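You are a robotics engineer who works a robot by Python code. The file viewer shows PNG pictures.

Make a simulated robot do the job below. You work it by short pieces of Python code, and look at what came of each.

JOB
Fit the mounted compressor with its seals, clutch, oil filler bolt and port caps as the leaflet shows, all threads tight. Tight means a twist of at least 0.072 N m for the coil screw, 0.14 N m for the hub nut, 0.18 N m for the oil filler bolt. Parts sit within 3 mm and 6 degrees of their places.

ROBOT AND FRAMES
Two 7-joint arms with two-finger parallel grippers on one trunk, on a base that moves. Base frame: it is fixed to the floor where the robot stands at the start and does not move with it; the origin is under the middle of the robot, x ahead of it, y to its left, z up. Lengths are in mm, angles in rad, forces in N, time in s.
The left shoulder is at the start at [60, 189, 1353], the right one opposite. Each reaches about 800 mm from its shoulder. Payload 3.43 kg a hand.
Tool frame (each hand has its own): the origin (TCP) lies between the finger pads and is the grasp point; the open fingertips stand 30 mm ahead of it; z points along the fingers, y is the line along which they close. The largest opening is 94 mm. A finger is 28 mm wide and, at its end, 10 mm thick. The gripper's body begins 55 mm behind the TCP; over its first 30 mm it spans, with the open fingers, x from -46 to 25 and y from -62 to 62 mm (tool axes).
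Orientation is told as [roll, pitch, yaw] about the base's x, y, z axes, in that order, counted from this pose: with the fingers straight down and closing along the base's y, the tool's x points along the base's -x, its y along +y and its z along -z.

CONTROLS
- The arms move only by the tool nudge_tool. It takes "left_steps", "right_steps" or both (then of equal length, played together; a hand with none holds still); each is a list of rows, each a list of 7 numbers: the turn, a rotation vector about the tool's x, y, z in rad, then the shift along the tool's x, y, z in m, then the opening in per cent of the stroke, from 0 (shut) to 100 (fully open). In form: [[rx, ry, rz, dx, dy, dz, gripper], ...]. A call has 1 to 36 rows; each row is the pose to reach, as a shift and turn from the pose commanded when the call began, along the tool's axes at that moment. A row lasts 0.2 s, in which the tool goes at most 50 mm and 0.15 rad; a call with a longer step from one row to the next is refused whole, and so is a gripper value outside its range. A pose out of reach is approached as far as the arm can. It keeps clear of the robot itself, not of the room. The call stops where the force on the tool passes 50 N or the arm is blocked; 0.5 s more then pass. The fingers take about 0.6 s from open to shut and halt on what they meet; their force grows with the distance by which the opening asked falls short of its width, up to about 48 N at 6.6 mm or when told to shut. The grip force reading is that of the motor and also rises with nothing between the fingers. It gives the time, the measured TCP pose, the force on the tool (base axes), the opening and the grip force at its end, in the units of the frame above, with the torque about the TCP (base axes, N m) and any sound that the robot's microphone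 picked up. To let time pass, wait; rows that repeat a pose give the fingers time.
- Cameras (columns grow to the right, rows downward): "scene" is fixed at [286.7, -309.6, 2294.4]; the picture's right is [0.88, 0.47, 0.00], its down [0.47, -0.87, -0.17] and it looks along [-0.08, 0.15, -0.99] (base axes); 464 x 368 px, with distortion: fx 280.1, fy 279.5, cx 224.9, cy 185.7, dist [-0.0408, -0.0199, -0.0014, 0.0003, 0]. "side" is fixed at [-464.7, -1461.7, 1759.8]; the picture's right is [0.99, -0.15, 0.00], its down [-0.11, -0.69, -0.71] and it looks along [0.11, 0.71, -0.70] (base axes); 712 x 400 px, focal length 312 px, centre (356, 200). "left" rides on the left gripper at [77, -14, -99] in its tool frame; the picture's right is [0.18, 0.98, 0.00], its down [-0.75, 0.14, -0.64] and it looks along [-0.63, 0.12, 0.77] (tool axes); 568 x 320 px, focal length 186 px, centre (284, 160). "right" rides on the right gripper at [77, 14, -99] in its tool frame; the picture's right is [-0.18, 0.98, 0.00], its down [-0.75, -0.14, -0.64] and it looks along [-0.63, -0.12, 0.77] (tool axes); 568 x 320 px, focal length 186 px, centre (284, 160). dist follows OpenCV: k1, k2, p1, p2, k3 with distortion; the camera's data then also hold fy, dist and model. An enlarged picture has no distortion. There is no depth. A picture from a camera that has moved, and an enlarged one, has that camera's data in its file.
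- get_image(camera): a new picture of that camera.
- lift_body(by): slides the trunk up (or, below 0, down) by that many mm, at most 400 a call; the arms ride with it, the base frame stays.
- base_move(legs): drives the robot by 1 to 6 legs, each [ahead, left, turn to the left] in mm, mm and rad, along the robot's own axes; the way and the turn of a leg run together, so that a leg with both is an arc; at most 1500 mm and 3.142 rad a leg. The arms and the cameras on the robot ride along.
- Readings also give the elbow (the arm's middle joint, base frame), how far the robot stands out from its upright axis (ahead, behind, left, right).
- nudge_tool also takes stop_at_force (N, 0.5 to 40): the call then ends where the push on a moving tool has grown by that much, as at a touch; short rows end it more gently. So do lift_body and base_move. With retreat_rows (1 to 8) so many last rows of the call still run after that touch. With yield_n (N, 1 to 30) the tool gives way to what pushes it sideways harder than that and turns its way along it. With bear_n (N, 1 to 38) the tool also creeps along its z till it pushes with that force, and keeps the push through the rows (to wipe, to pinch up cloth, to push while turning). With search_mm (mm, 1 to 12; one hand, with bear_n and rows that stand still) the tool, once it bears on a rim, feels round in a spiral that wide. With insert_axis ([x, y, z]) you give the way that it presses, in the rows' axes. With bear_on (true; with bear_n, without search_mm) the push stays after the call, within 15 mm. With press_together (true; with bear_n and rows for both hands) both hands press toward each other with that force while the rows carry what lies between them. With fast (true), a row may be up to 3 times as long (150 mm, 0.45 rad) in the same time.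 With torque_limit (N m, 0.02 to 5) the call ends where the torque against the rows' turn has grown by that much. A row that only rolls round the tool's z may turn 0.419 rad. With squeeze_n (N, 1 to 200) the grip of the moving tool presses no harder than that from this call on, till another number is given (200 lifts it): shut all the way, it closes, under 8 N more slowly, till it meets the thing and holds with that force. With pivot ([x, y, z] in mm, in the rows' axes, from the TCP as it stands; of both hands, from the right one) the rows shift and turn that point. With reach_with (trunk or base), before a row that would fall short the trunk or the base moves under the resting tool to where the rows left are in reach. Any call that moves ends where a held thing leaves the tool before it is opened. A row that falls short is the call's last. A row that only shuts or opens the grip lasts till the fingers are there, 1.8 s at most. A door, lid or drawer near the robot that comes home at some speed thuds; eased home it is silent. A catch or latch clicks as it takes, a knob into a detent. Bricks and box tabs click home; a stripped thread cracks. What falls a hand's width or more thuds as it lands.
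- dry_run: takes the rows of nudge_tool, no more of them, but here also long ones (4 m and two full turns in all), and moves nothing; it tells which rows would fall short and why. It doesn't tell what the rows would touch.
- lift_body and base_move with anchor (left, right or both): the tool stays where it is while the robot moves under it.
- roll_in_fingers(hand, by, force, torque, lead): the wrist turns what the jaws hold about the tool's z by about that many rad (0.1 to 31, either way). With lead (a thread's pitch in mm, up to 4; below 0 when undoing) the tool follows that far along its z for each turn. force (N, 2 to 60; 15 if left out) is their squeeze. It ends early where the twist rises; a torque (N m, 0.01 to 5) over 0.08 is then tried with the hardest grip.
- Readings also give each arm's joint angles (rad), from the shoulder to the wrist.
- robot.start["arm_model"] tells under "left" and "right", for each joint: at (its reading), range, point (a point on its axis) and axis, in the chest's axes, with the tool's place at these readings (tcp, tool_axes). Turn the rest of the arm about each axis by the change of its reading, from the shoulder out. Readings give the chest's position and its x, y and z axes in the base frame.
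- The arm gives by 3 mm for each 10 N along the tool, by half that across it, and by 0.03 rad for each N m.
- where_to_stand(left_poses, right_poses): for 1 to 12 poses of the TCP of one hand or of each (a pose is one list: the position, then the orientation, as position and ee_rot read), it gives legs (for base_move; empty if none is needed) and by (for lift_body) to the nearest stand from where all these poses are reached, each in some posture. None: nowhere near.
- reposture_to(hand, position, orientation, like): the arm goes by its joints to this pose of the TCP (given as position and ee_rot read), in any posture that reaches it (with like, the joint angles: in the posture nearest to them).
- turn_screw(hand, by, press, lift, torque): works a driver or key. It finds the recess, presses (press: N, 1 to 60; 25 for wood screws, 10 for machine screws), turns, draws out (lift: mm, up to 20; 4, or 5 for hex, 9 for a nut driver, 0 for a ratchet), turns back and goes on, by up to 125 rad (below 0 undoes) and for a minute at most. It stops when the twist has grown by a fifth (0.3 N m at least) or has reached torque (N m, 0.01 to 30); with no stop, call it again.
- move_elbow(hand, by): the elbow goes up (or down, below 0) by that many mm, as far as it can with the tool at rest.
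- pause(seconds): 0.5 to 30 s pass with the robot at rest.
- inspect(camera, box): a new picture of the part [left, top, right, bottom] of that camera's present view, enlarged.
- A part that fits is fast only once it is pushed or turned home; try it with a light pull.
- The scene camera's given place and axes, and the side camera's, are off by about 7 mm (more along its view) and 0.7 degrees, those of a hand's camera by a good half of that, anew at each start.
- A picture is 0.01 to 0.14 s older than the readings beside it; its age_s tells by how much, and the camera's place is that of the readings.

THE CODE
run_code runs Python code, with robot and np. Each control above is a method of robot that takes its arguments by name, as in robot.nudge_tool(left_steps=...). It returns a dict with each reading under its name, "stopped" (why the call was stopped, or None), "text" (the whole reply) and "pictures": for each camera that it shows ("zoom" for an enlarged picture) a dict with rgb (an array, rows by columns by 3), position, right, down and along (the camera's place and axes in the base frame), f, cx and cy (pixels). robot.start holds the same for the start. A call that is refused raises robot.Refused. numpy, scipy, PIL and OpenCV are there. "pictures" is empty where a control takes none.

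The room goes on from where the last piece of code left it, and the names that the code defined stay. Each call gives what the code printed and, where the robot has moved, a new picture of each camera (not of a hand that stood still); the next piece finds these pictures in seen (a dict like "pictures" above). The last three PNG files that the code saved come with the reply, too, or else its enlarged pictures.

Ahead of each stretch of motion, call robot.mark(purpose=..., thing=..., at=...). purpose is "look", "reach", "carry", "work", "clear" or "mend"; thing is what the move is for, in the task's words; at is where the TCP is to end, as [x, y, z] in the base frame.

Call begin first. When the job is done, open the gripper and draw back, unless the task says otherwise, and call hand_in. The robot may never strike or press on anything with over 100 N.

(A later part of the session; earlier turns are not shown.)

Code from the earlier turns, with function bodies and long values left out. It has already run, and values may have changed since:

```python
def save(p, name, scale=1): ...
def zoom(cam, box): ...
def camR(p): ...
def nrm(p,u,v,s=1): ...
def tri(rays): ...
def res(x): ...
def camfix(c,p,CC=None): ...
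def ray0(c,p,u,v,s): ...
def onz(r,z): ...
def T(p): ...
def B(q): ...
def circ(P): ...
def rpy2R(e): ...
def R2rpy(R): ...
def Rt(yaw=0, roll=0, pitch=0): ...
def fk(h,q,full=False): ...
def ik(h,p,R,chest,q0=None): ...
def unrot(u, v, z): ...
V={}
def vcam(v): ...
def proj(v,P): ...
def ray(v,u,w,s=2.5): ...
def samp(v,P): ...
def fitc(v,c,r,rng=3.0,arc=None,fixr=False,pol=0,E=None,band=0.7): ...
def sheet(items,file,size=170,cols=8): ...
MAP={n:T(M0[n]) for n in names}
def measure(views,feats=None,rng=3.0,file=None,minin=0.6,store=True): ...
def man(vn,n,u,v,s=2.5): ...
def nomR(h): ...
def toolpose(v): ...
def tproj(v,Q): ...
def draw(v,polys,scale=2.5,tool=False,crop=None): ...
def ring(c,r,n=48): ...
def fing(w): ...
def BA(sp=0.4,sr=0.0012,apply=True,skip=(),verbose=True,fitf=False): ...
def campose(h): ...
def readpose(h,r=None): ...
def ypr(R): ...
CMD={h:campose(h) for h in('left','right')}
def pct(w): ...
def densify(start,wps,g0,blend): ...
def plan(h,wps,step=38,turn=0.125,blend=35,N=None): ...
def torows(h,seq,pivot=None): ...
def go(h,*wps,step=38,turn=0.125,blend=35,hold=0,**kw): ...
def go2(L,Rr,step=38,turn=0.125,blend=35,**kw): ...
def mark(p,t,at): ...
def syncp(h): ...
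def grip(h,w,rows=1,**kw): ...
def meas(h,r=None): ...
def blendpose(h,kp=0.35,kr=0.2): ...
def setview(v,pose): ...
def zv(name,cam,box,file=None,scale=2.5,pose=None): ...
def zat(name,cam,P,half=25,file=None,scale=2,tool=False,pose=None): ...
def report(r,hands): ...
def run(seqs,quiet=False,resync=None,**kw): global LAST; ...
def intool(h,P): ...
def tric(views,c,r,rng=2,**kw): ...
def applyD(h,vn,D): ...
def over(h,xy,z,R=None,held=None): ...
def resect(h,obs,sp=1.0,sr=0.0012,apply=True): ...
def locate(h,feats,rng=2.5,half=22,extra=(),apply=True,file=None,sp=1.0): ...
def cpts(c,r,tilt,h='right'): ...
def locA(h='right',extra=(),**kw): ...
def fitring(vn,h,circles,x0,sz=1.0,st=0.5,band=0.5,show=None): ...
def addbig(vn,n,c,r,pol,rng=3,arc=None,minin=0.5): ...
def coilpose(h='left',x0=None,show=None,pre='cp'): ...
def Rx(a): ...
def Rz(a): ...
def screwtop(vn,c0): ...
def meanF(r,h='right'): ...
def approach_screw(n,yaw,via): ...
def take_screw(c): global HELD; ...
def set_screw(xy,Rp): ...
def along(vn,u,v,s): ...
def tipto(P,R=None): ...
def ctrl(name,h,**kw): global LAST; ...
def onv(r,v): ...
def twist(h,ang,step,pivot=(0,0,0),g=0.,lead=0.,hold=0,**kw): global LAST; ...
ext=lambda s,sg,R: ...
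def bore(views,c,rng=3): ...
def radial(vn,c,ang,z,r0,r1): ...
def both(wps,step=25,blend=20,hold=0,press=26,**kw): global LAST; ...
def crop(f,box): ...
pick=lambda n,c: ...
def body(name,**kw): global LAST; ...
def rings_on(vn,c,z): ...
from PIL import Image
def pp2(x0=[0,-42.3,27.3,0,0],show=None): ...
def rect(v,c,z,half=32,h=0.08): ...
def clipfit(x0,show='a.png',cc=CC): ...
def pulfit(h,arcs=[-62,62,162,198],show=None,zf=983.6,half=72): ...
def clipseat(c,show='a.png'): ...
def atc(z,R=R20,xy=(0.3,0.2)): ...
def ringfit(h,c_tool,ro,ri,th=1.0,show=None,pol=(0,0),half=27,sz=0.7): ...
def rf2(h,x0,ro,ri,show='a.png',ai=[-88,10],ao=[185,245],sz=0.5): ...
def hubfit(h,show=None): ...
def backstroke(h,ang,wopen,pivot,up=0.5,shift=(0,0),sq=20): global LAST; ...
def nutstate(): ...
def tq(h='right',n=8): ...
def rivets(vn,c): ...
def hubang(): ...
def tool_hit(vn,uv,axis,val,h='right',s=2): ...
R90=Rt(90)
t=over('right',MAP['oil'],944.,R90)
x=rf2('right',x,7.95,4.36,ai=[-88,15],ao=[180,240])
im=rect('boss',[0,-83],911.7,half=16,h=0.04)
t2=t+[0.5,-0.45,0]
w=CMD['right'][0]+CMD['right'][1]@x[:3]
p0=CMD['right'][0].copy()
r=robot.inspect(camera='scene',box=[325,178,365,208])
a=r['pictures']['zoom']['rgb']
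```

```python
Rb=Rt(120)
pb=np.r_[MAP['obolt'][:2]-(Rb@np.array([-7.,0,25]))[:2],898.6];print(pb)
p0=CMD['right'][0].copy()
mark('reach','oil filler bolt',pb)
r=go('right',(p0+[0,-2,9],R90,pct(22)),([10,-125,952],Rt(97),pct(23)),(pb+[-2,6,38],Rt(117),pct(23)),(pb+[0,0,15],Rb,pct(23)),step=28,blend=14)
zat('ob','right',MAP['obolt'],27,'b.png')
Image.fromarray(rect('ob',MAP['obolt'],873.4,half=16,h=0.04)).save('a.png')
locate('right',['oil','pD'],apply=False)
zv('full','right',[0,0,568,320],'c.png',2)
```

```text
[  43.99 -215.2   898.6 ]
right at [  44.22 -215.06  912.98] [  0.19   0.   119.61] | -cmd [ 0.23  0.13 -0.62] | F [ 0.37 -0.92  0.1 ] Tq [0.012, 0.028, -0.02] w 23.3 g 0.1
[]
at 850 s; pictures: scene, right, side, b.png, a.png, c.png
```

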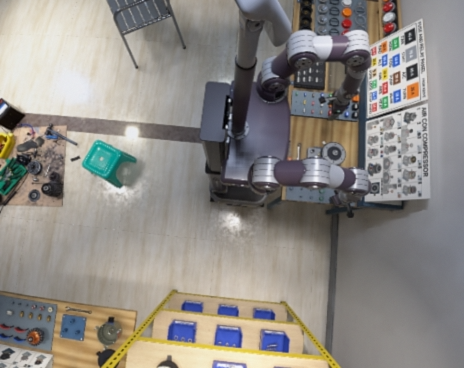

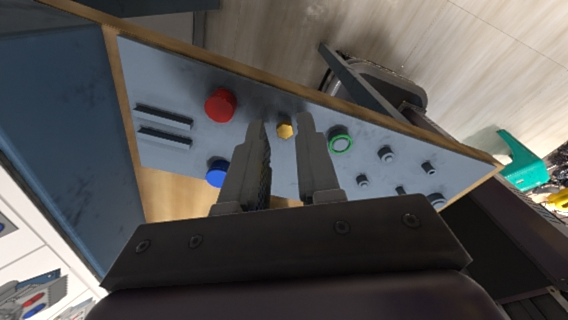

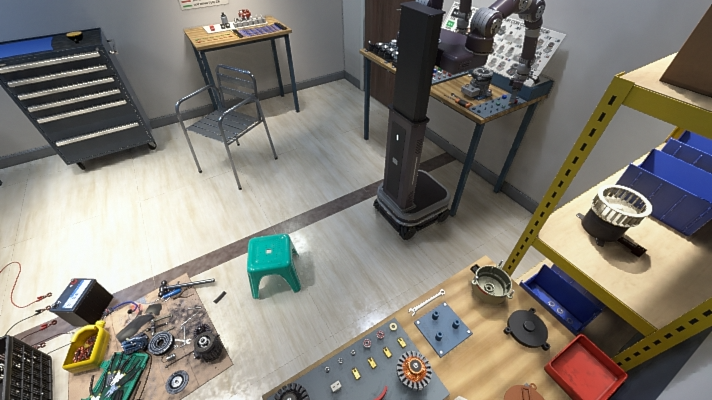

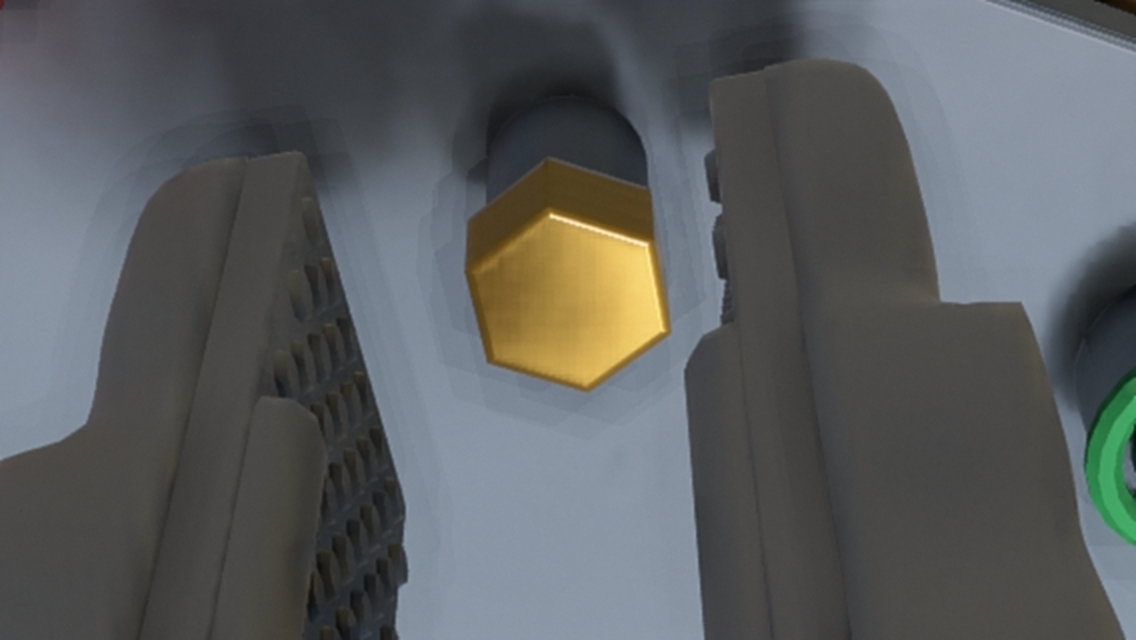

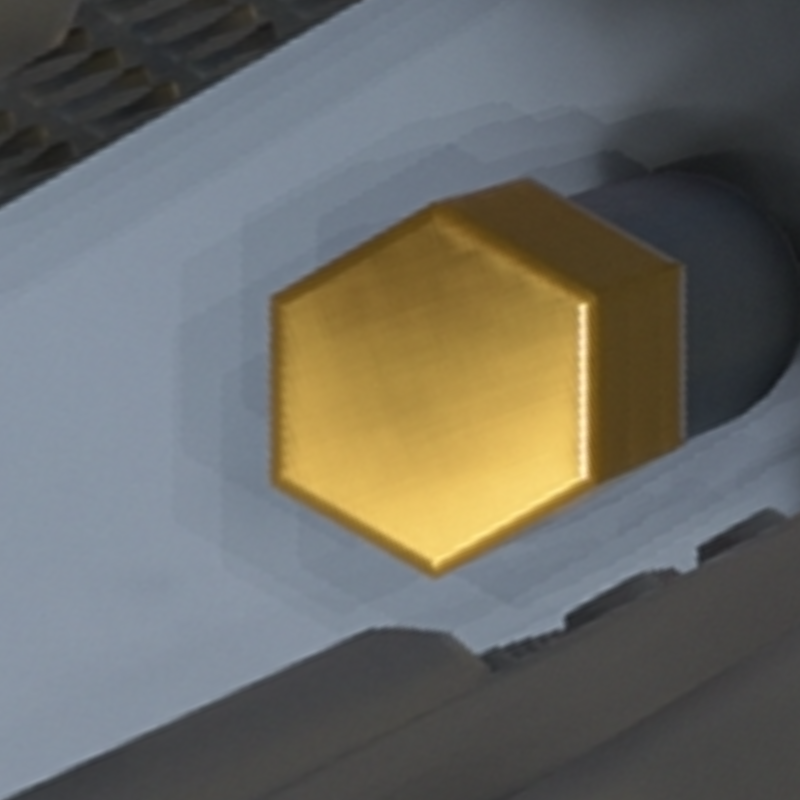

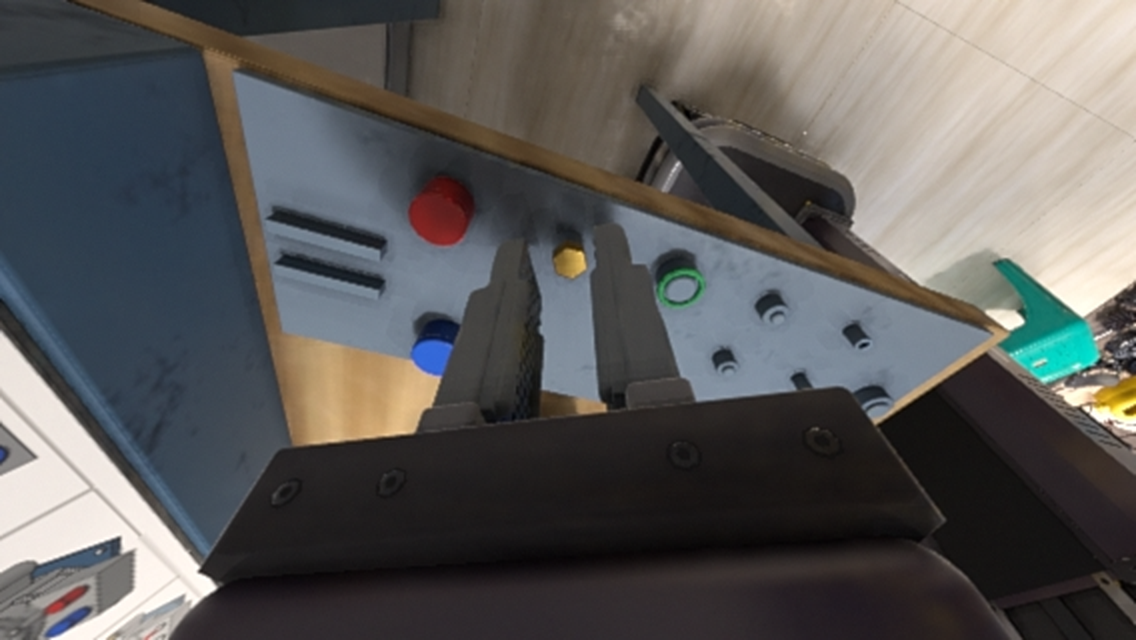

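```python
zat('_red','right',MAP['red'],27);zat('_oD','right',MAP['oD'],27)
fr=fitc('_red',MAP['red'],12,3,arc=[20,200],band=1.5);print(fr['c']-MAP['red'],fr['r'],fr['inl'])
fo=fitc('_oD',MAP['oD'],9.9,3,arc=[60,240]);print(fo['c']-MAP['oD'],fo['r'],fo['inl'])
sheet([('r',fr['vis']),('o',fo['vis'])],'a.png',350)
obs=[('_red',MAP['red'],proj('_red',fr['c']),1.5),('_oD',MAP['oD'],proj('_oD',fo['c']),1.5),('ob',MAP['obolt'],proj('ob',[40.89,-210.49,873.4]),1.5)]
resect('right',obs,apply=False,sp=1.5)
```

```text
[ 0.7  -1.13  0.  ] 11.02350222876911 0.9833333333333333
[ 2.23 -2.44  0.  ] 9.789404864547755 0.45
resect [-0.78  0.66  1.05] [ 0.    0.02 -0.02] n 3 res 4.9 -> [  43.21 -214.53  914.65]
at 850 s; pictures: a.png
```

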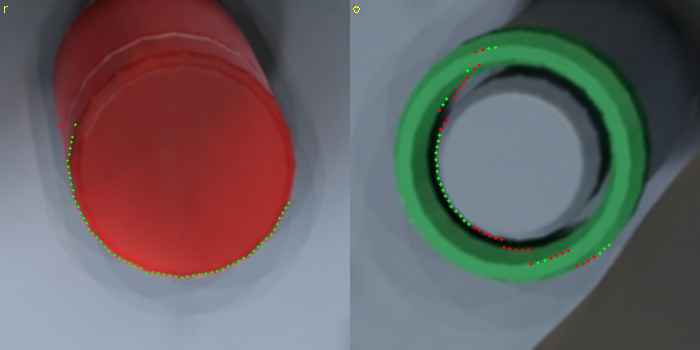

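```python
pb=np.r_[np.array([41.05,-210.95])-(Rb@np.array([-7.,0,25]))[:2],899.3]
r=run({'right':[(pb+[0,0,d],Rb,pct(20)) for d in [10,5.5,2,0.5,0]]},stop_at_force=4)
r=run({'right':[(pb,Rb,0.)]*4},squeeze_n=25)
zat('ob','right',[-7,0,25],27,'b.png',tool=True)
def rect_t(vn,h,c,half=12,hh=0.03):
    g=np.arange(-half,half,hh);X,Y=np.meshgrid(g,g)
    Pt=np.stack([c[0]-Y,c[1]+X,np.full_like(X,c[2])],-1)
    p_,R_=toolpose(V[vn]);im,uv=samp(V[vn],p_+Pt@R_.T);return np.clip(im,0,255).astype(np.uint8)
Image.fromarray(rect_t('ob','right',[-7,0,25])).save('a.png')
```

```text
right at [  44.53 -216.38  898.99] [  0.19  -0.08 120.17] | -cmd [-0.02  0.64 -0.31] | F [ 1.39 -0.05  0.9 ] Tq [0.0, 0.0, -0.05] w 20.0 g 0.0
right at [  44.58 -216.17  899.8 ] [  0.11   0.09 120.28] | -cmd [0.03 0.84 0.5 ] | F [-0.66  0.5   0.6 ] Tq [-0.024, 0.021, 0.01] w 13.8 g 23.5
at 853 s; pictures: scene, right, side, b.png, a.png
```

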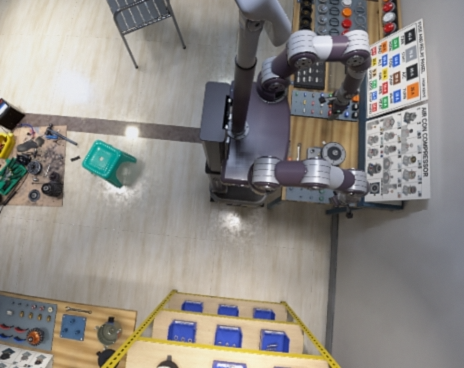

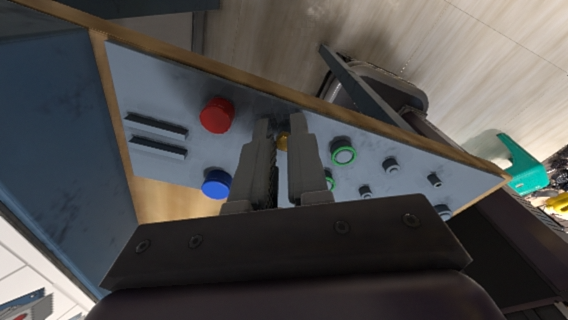

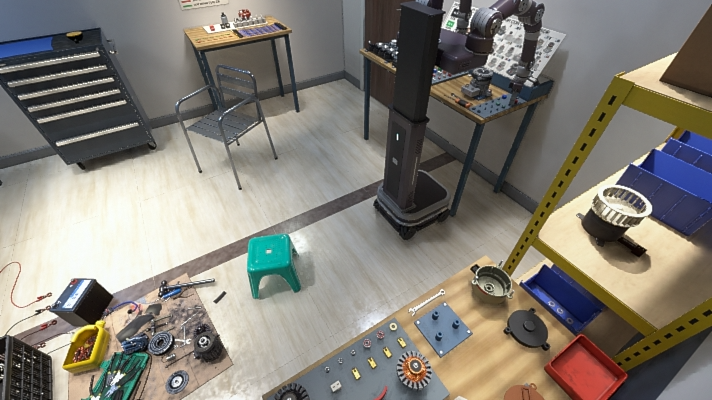

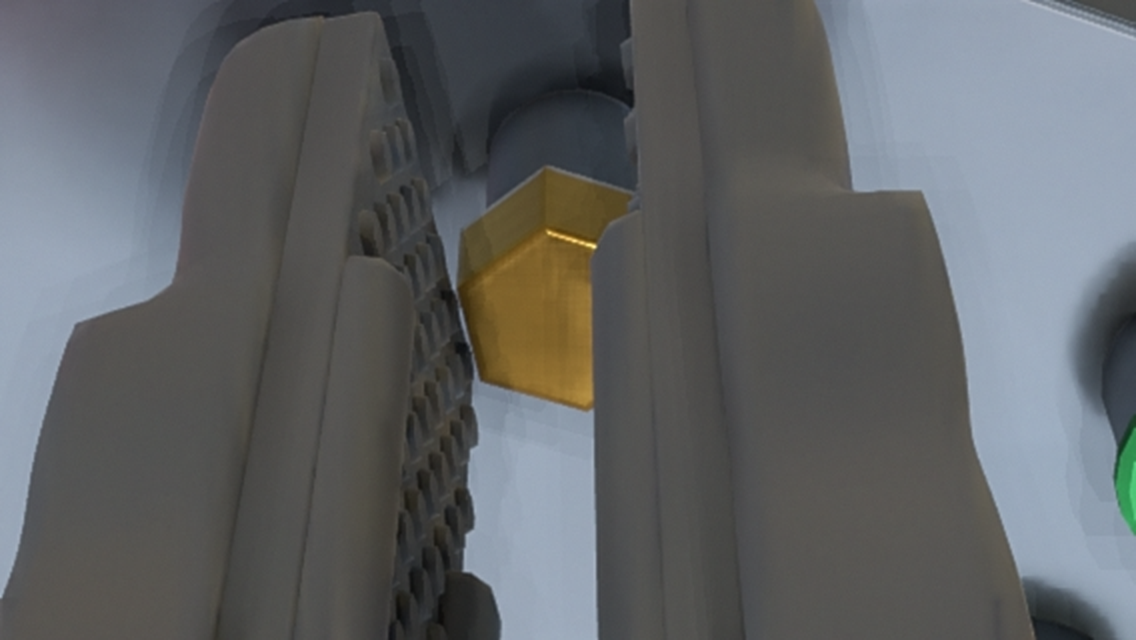

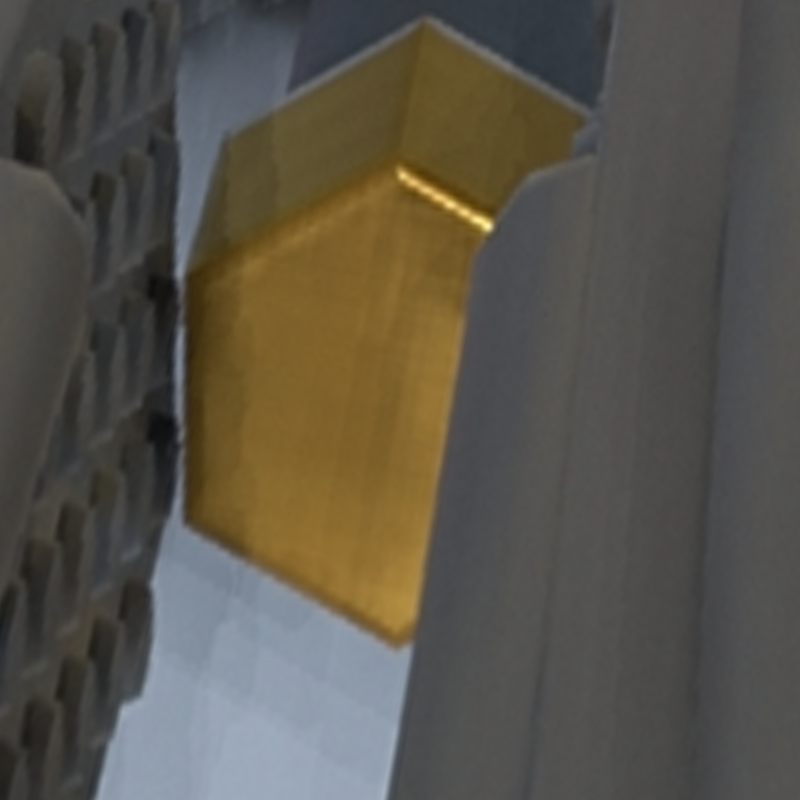

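```python
mark('carry','oil filler bolt',pb+[0,0,18])
r=run({'right':[(pb+[0,0,d],Rb,0.) for d in [0.8,2,4,7.5,12,16,18]]},stop_at_force=6)
zat('ob','right',[-7,0,30],27,'b.png',tool=True)
Image.fromarray(rect_t('ob','right',[-7,0,25])).save('a.png')
```

```text
right at [  44.9  -215.98  916.63] [  0.02   0.04 120.32] | -cmd [ 0.35  1.04 -0.67] | F [ 0.68 -0.18  0.  ] Tq [-0.018, 0.008, -0.04] w 13.8 g 23.6
at 854 s; pictures: scene, right, side, b.png, a.png
```

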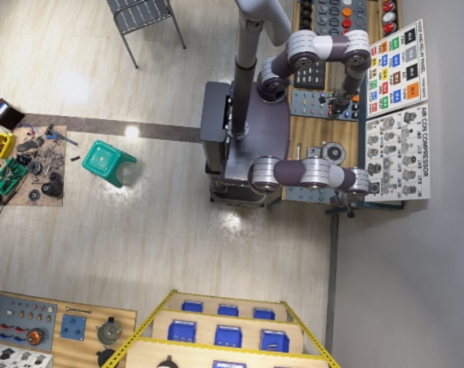

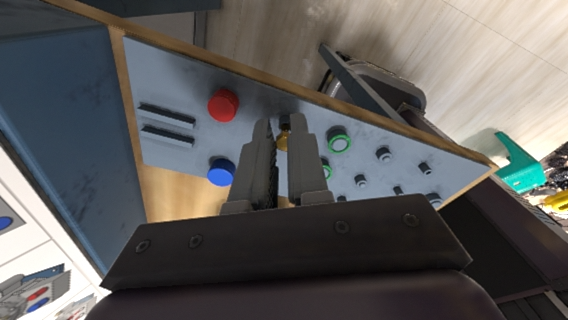

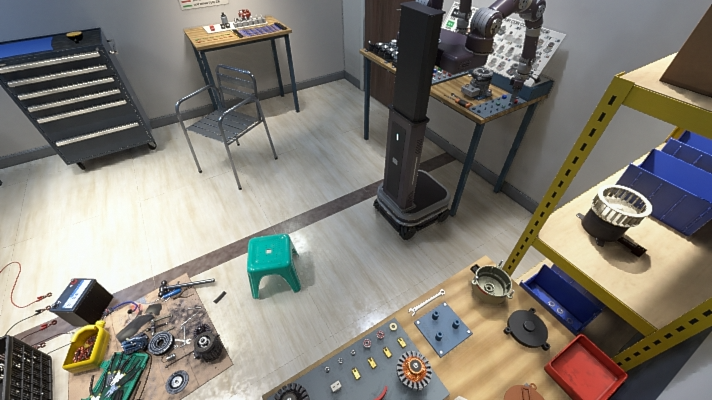

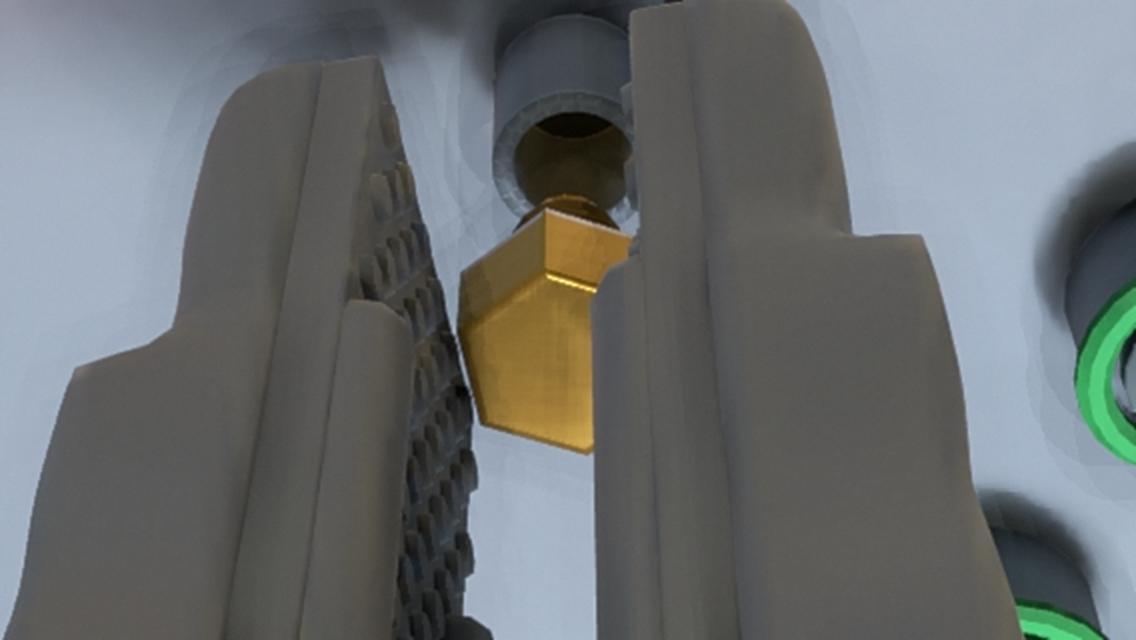

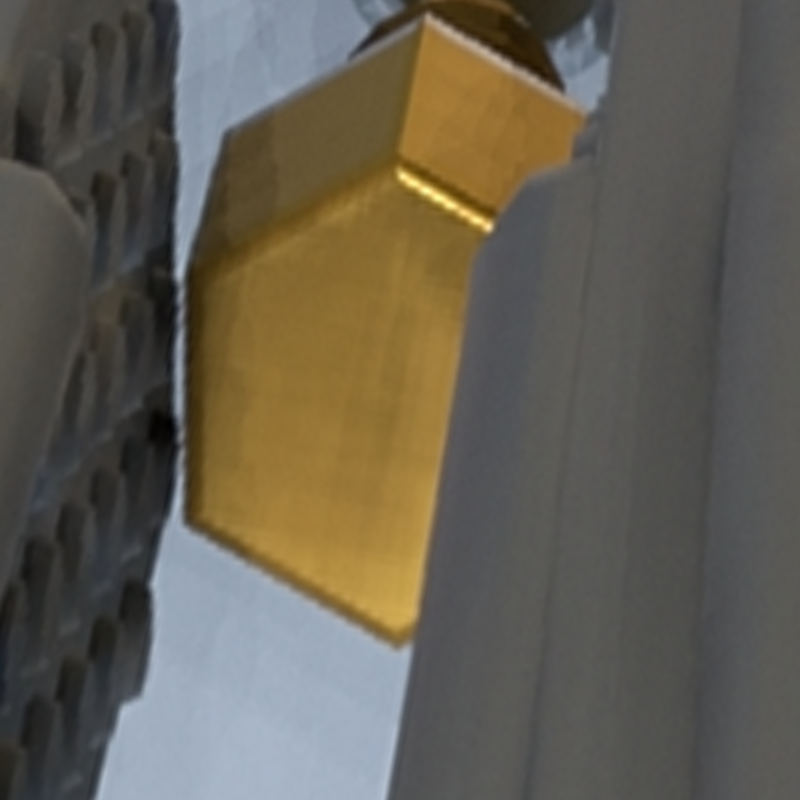

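```python
for rr in [3.2,4.0]:
    o,d=ray('ob',565,195,2);o=intool('right',o);d=d@CMD['right'][1];print(rr,o+d*((-7.1+rr)-o[0])/d[0])
HELD=np.array([-7.1,0.0,25.])
t=over('right',MAP['oil'],958.,Rb);print(t)
mark('carry','oil filler bolt',t)
r=go('right',(pb+[-3,10,45],Rb,0.),(np.r_[t[:2]+[8,-30],968],Rb,0.),(np.r_[t[:2],966],Rb,0.),(t,Rb,0.),step=30,blend=12)
zat('ob','right',[-7,0,42],27,'b.png',tool=True)
for z in [909,910,911,912]:
    f=fitc('ob',np.r_[MAP['oil'][:2],z],7.95,2.5,arc=[225,355],band=0.5);print(z,f and (f['c'],f['r'],f['inl']))
print(CMD['right'][0]+Rb@HELD)
locate('right',['pD'],apply=False)
```

```text
3.2 [-3.9   0.45 40.53]
4.0 [-3.1   0.6  39.17]
[  2.75 -88.62 958.  ]
right at [  2.37 -87.47 958.07] [  0.08   0.05 120.29] | -cmd [-0.39  1.14  0.07] | F [-0.66  0.5   0.4 ] Tq [-0.013, -0.005, -0.02] w 13.8 g 23.2
909 (array([  0.1 , -84.21, 909.  ]), np.float64(7.896743161007096), np.float64(0.627906976744186))
910 (array([  0.26, -84.7 , 910.  ]), np.float64(7.890893956765879), np.float64(0.627906976744186))
911 (array([ -0.21, -84.84, 911.  ]), np.float64(8.584188067271516), np.float64(0.6744186046511628))
912 (array([ -0.16, -85.09, 912.  ]), np.float64(7.745028898574271), np.float64(0.6976744186046512))
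[ -0.8  -82.47 933.  ]
[]
at 856 s; pictures: scene, right, side, b.png
```

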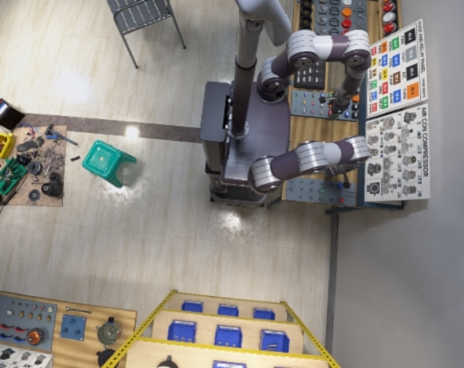

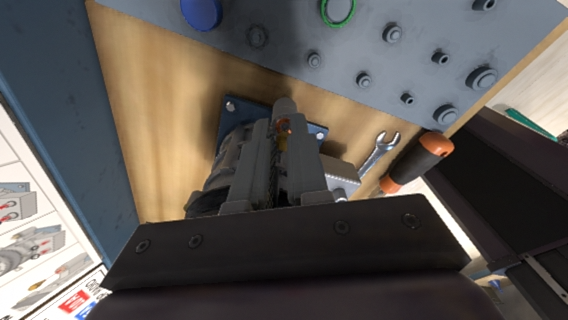

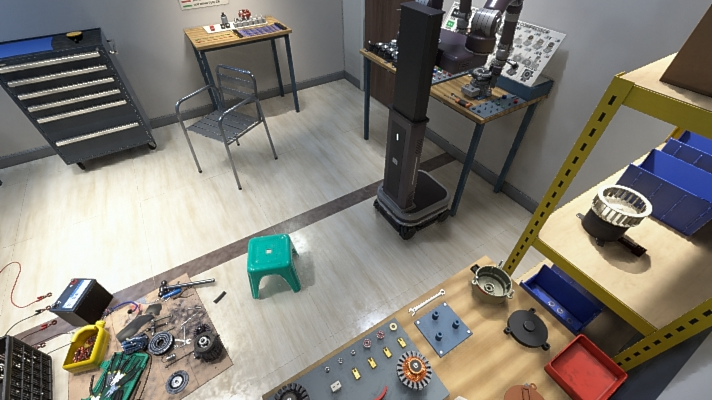

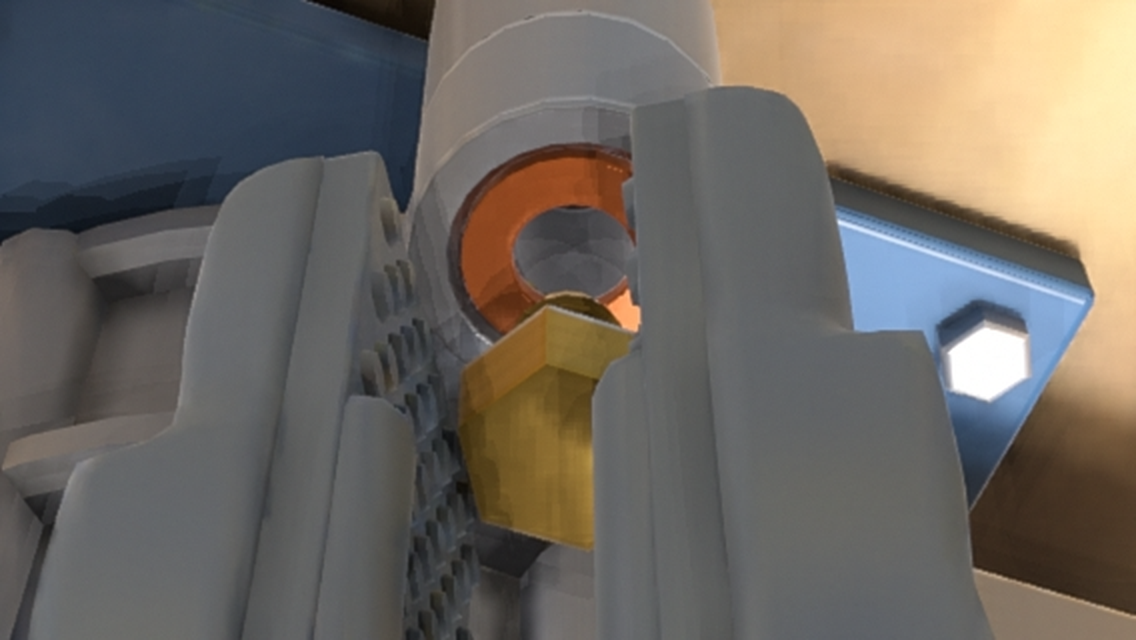

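```python
obs=[];its=[]
for n,rad,arc,band in [('peg4',3.1,[30,210],0.7),('peg1',3.1,[30,210],0.7),('blue',13.5,[0,180],1.5),('peg0',7,[60,240],1.5)]:
    zat('_'+n,'right',MAP[n],27);f=fitc('_'+n,MAP[n],rad,3,arc=arc,band=band)
    if f: print(n,f['c']-MAP[n],f['r'],f['inl']);its.append((n,f['vis']));obs.append(('_'+n,MAP[n],proj('_'+n,f['c']),1.5))
sheet(its,'a.png',250)
f=fitc('ob',np.r_[0.2,-84.7,910],4.36,1.5,arc=[215,390],band=0.5);print('hole',f['c'],f['r'],f['inl'])
```

```text
peg4 [ 0.19 -1.65  0.  ] 3.4504137554066943 1.0
peg1 [ 0.24 -1.81  0.  ] 3.5704818597956285 0.7166666666666667
blue [ 0.18 -2.46  0.  ] 13.536717938811046 0.8
peg0 [-2.42 -0.88  0.  ] 5.699890321189865 0.48333333333333334
hole [ -0.71 -83.89 910.  ] 4.406186536008645 0.896551724137931
at 856 s; pictures: a.png
```

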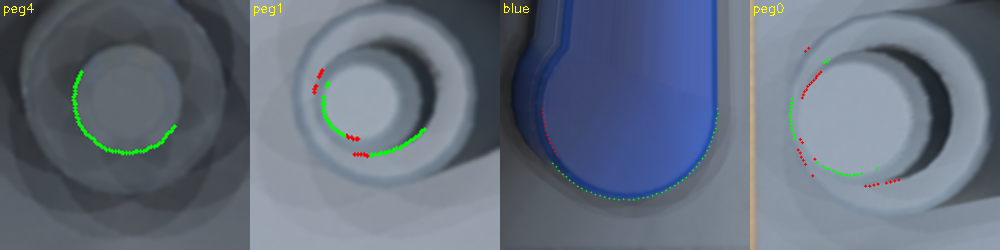

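```python
t2=t+[0.15,-1.53,0]
mark('carry','oil filler bolt',t2-[0,0,12])
r=run({'right':[(t2-[0,0,d],Rb,0.) for d in [1,3,5,6.2,7,7.8,8.6,9.4,10.2,11,12,13,14,15,16,17]]},stop_at_force=4)
zat('ob','right',[-7,0,35],27,'b.png',tool=True)
Image.fromarray(rect_t('ob','right',[-7,0,25])).save('a.png')
```

```text
right at [  3.05 -89.51 948.33] [  0.13   0.03 120.3 ] | -cmd [0.14 0.64 7.33] | F [-0.25 -1.09 -1.4 ] Tq [-0.021, -0.024, 0.0] w 13.8 g 23.3
NOTE stopped in row 9 (right hand): the force on the tool changed by as much as was asked; the commanded pose now lies on the row's line, as far along as the tool got ["stopped in row 9 (right hand): the force on the tool changed by as much as was asked; the commanded pose now lies on the row's line, as far along as the tool got"]
at 859 s; pictures: scene, right, side, b.png, a.png
```

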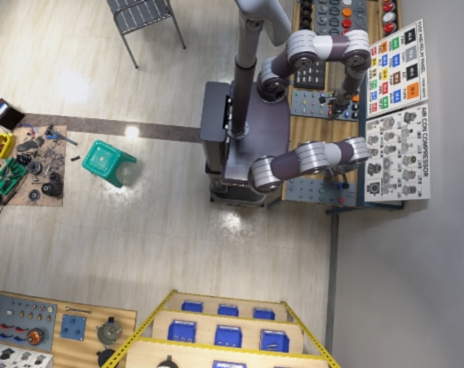

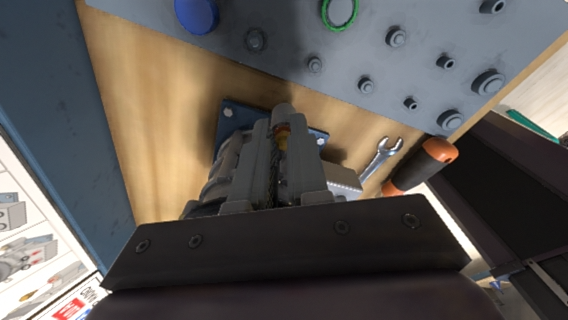

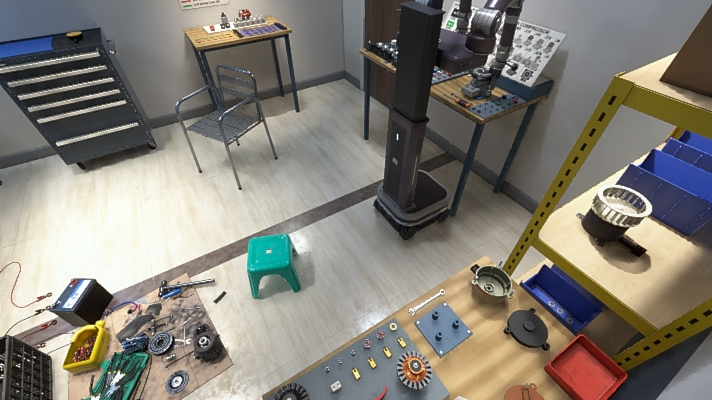

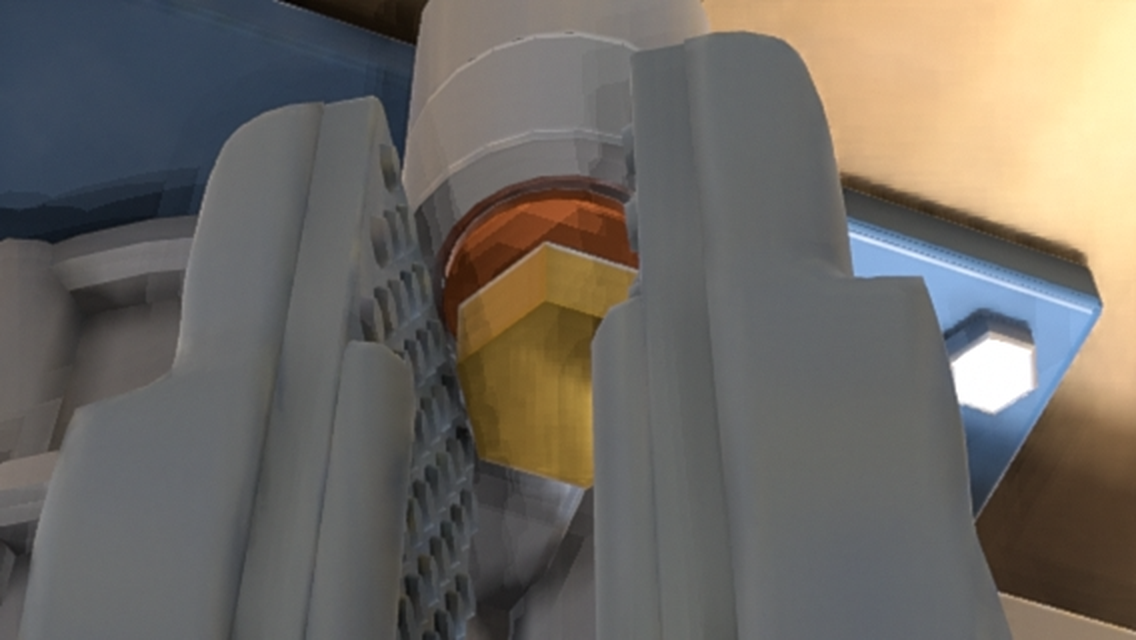

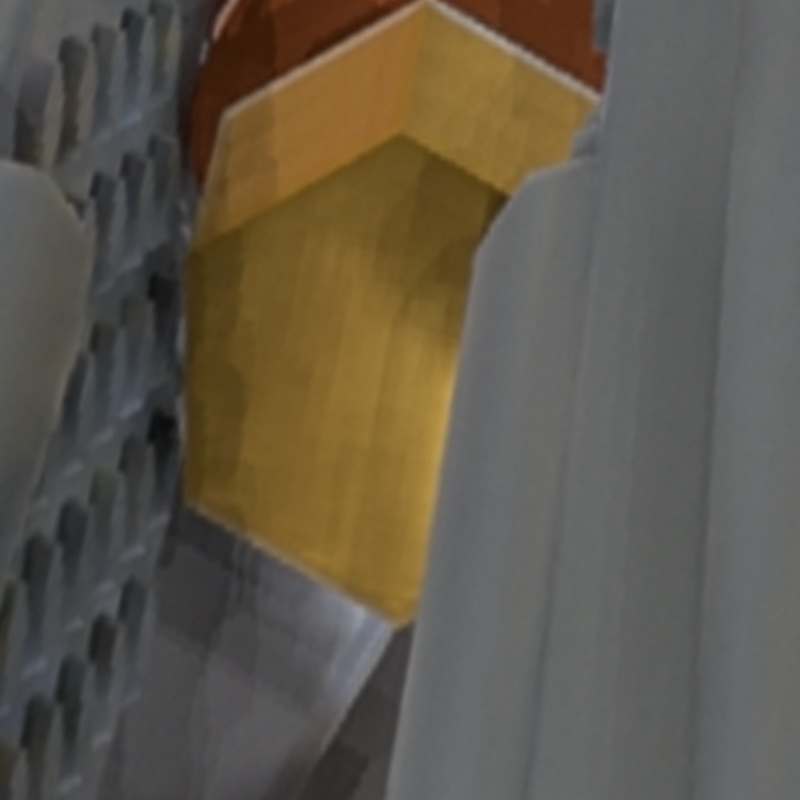

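```python
PV=(-6.8,0,0)
mark('work','oil filler bolt',CMD['right'][0]+[-7,0,-0.3])
r=twist('right',np.radians(75),0.2,pivot=PV,g=0.,bear_n=3,torque_limit=0.12)
zat('ob','right',[-7,0,35],27,'b.png',tool=True)
Image.fromarray(rect_t('ob','right',[-7,0,25])).save('a.png')
print(CMD['right'][0]+CMD['right'][1]@np.array(PV))
r=robot.inspect(camera='side',box=[468,62,508,102]);a=r['pictures']['zoom']['rgb']
Image.fromarray(a).resize((a.shape[1]*2,a.shape[0]*2),Image.LANCZOS).save('c.png')
```

```text
right at [ -6.31 -87.6  948.4 ] [ 0.02  0.23 45.03] | -cmd [0. 0. 0.] | F [-2.03 -1.96  2.9 ] Tq [-0.055, 0.023, 0.02] w 13.8 g 23.8
turned deg 75.27 dz 0.07 t 860.3
[ -1.5  -82.79 948.37]
at 860 s; pictures: scene, right, side, b.png, a.png, c.png
```

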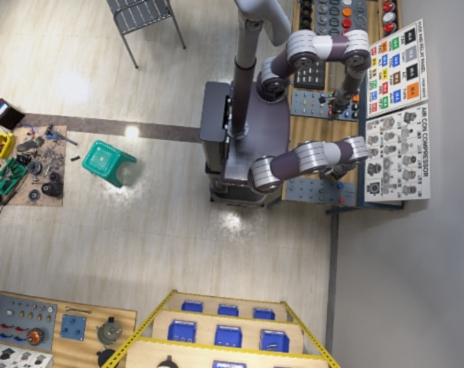

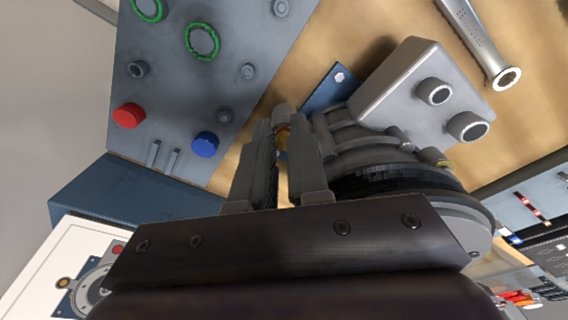

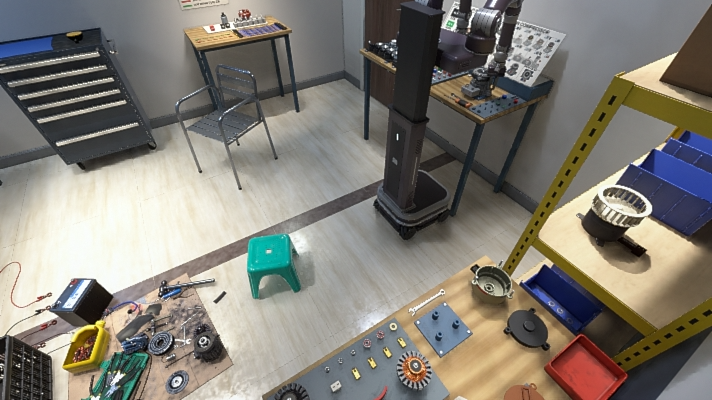

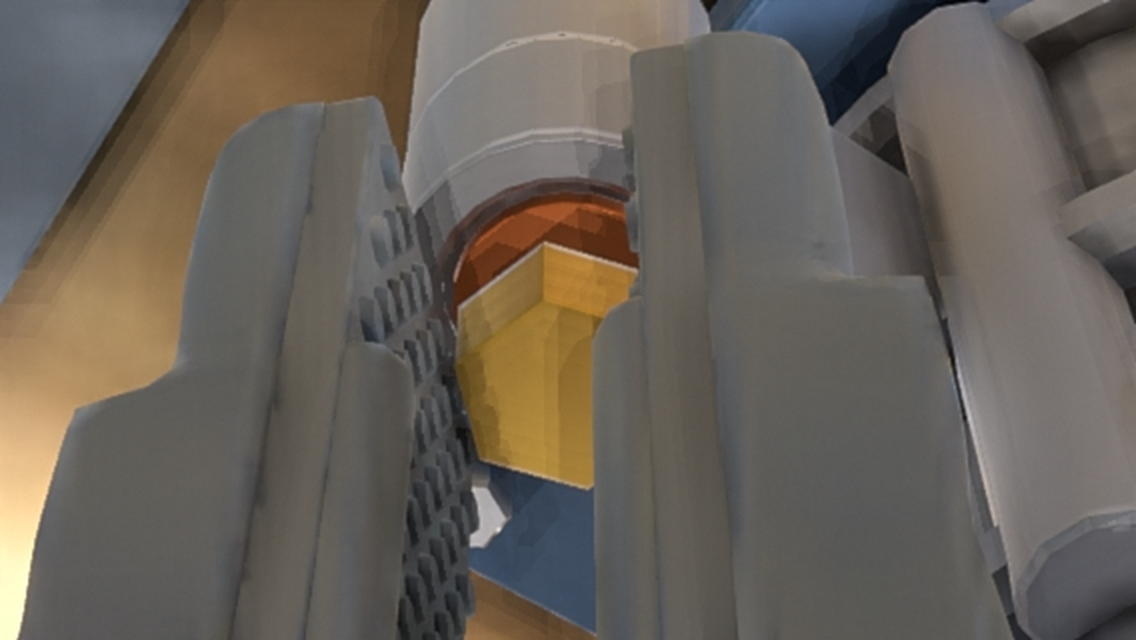

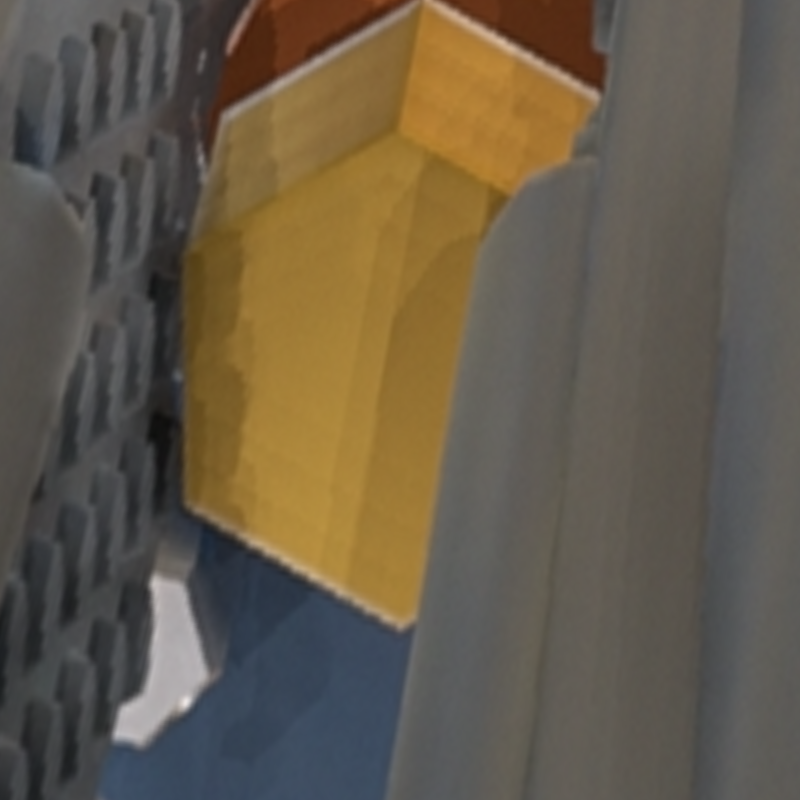

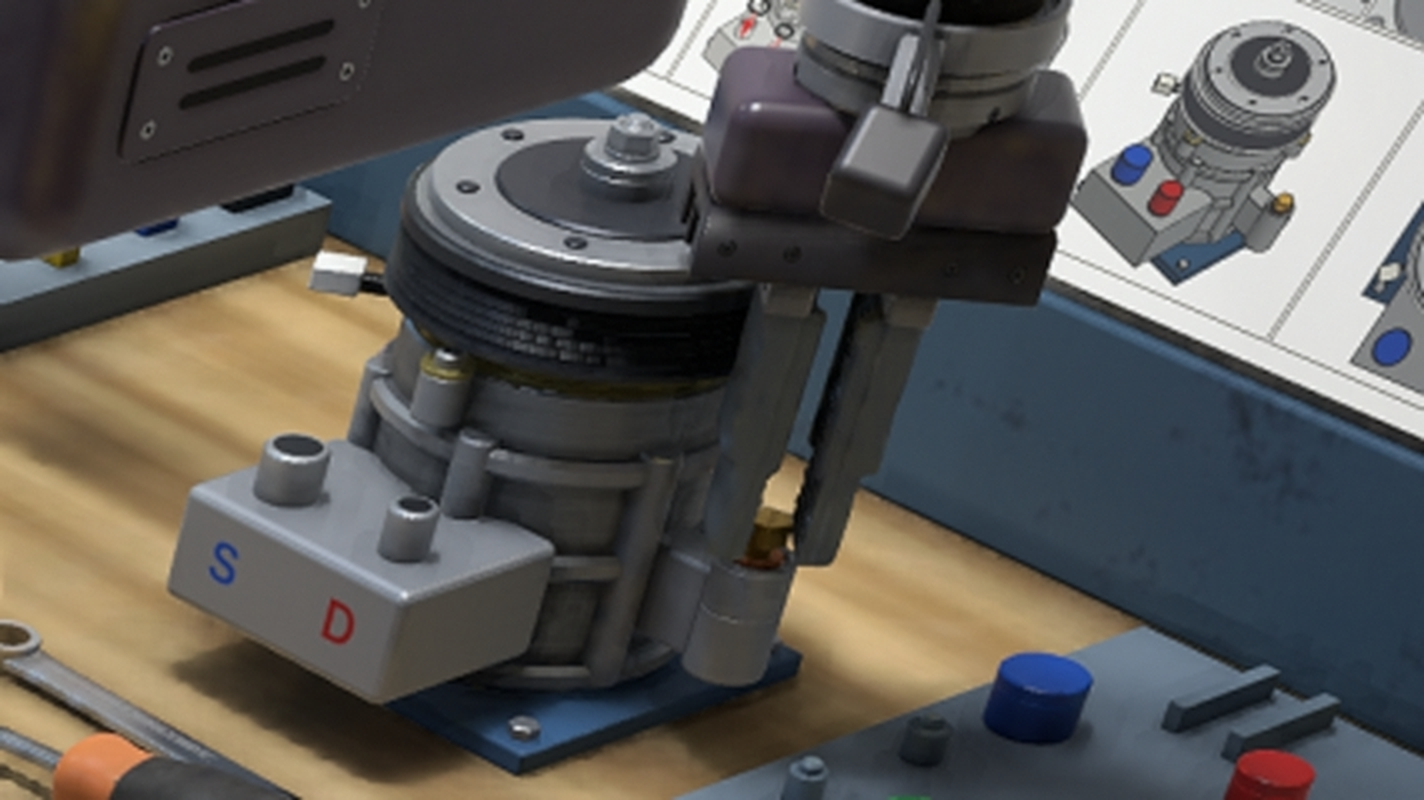

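```python
p0=CMD['right'][0].copy();R0=CMD['right'][1].copy()
r=run({'right':[(p0+[0.3,0.3,1.0],R0,0.),(p0+[0.3,0.3,2.0],R0,0.),(p0+[0.3,0.3,2.0],R0,0.),(p0+[0.3,0.3,2.0],R0,0.)]})
print(meanF(r))
zat('ob','right',[-7,0,35],27,'b.png',tool=True)
```

```text
right at [ -6.25 -87.64 948.45] [ 0.1   0.26 45.04] | -cmd [-0.24 -0.35 -1.95] | F [-2.45 -0.15 -2.9 ] Tq [-0.036, 0.069, -0.01] w 13.8 g 24.0
[-2.25 -0.64 -3.19]
at 861 s; pictures: scene, side, b.png
```

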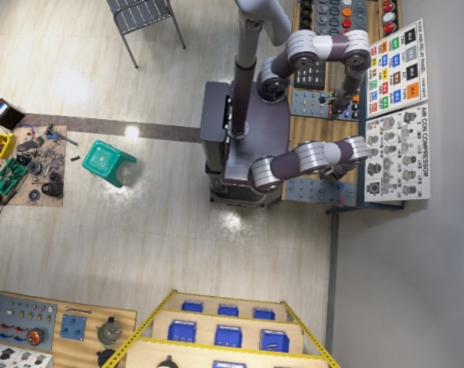

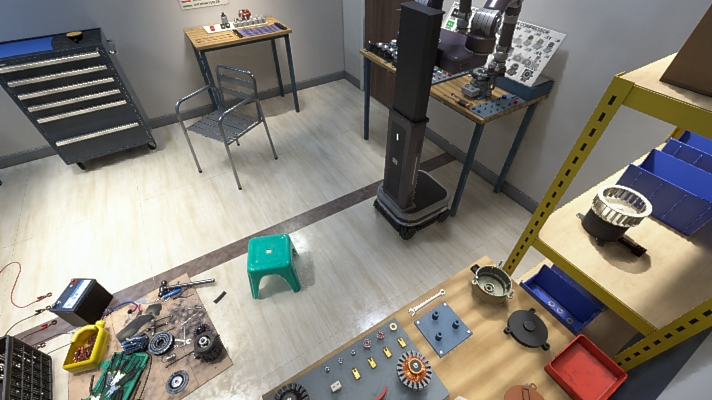

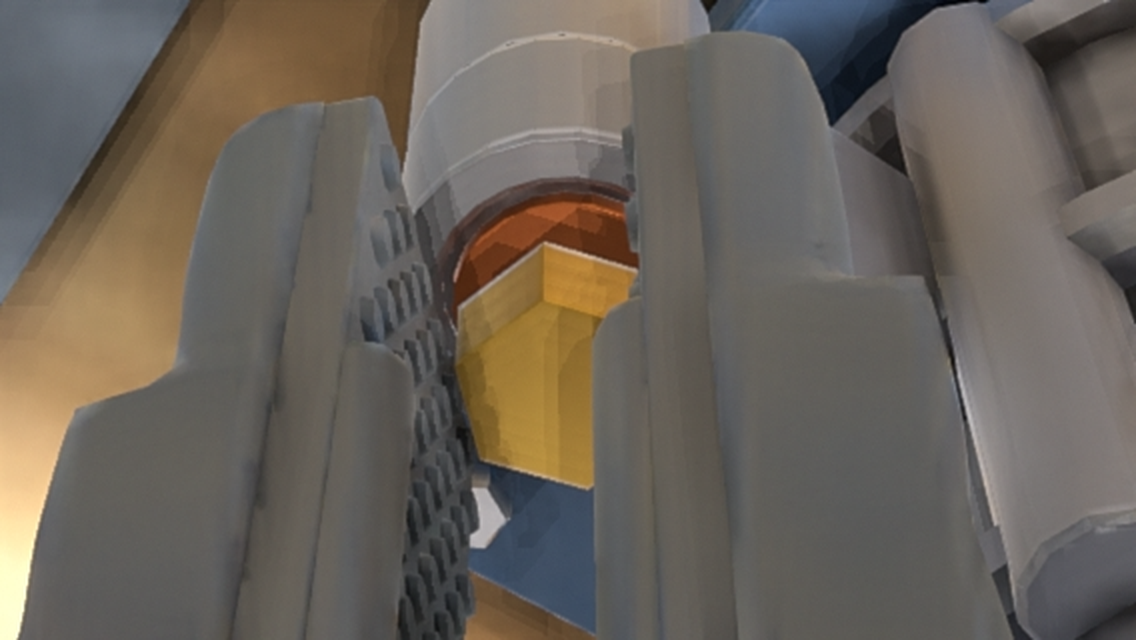

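```python
WO=18.5
pn=p0+[-0.3,0.2,0.95]
r=run({'right':[(pn,R0,pct(WO))]*2})
print(meanF(r))
r=twist('right',-np.radians(88),0.16,pivot=PV,g=pct(WO),hold=2,stop_at_force=3)
print(meanF(r))
zat('ob','right',[-7,0,35],27,'b.png',tool=True)
Image.fromarray(rect_t('ob','right',[-7,0,25.5])).save('a.png')
r=robot.inspect(camera='side',box=[468,62,508,102]);a=r['pictures']['zoom']['rgb']
Image.fromarray(a).resize((a.shape[1]*2,a.shape[0]*2),Image.LANCZOS).save('c.png')
```

```text
right at [ -6.2  -88.2  947.88] [-0.1   0.12 45.02] | -cmd [ 0.41 -0.81 -1.47] | F [-0.59  0.14 -0.2 ] Tq [0.017, 0.015, 0.01] w 18.7 g 0.1
Traceback (most recent call last):
  File "code191", line 5, in <module>
    print(meanF(r))
          ~~~~~^^^
  File "code52", line 2, in meanF
    def meanF(r,h='right'): return RT.T@np.array(r[h+'_mean force'])
                                                 ~^^^^^^^^^^^^^^^^^
KeyError: 'right_mean force'
at 863 s; pictures: scene, right, side
```

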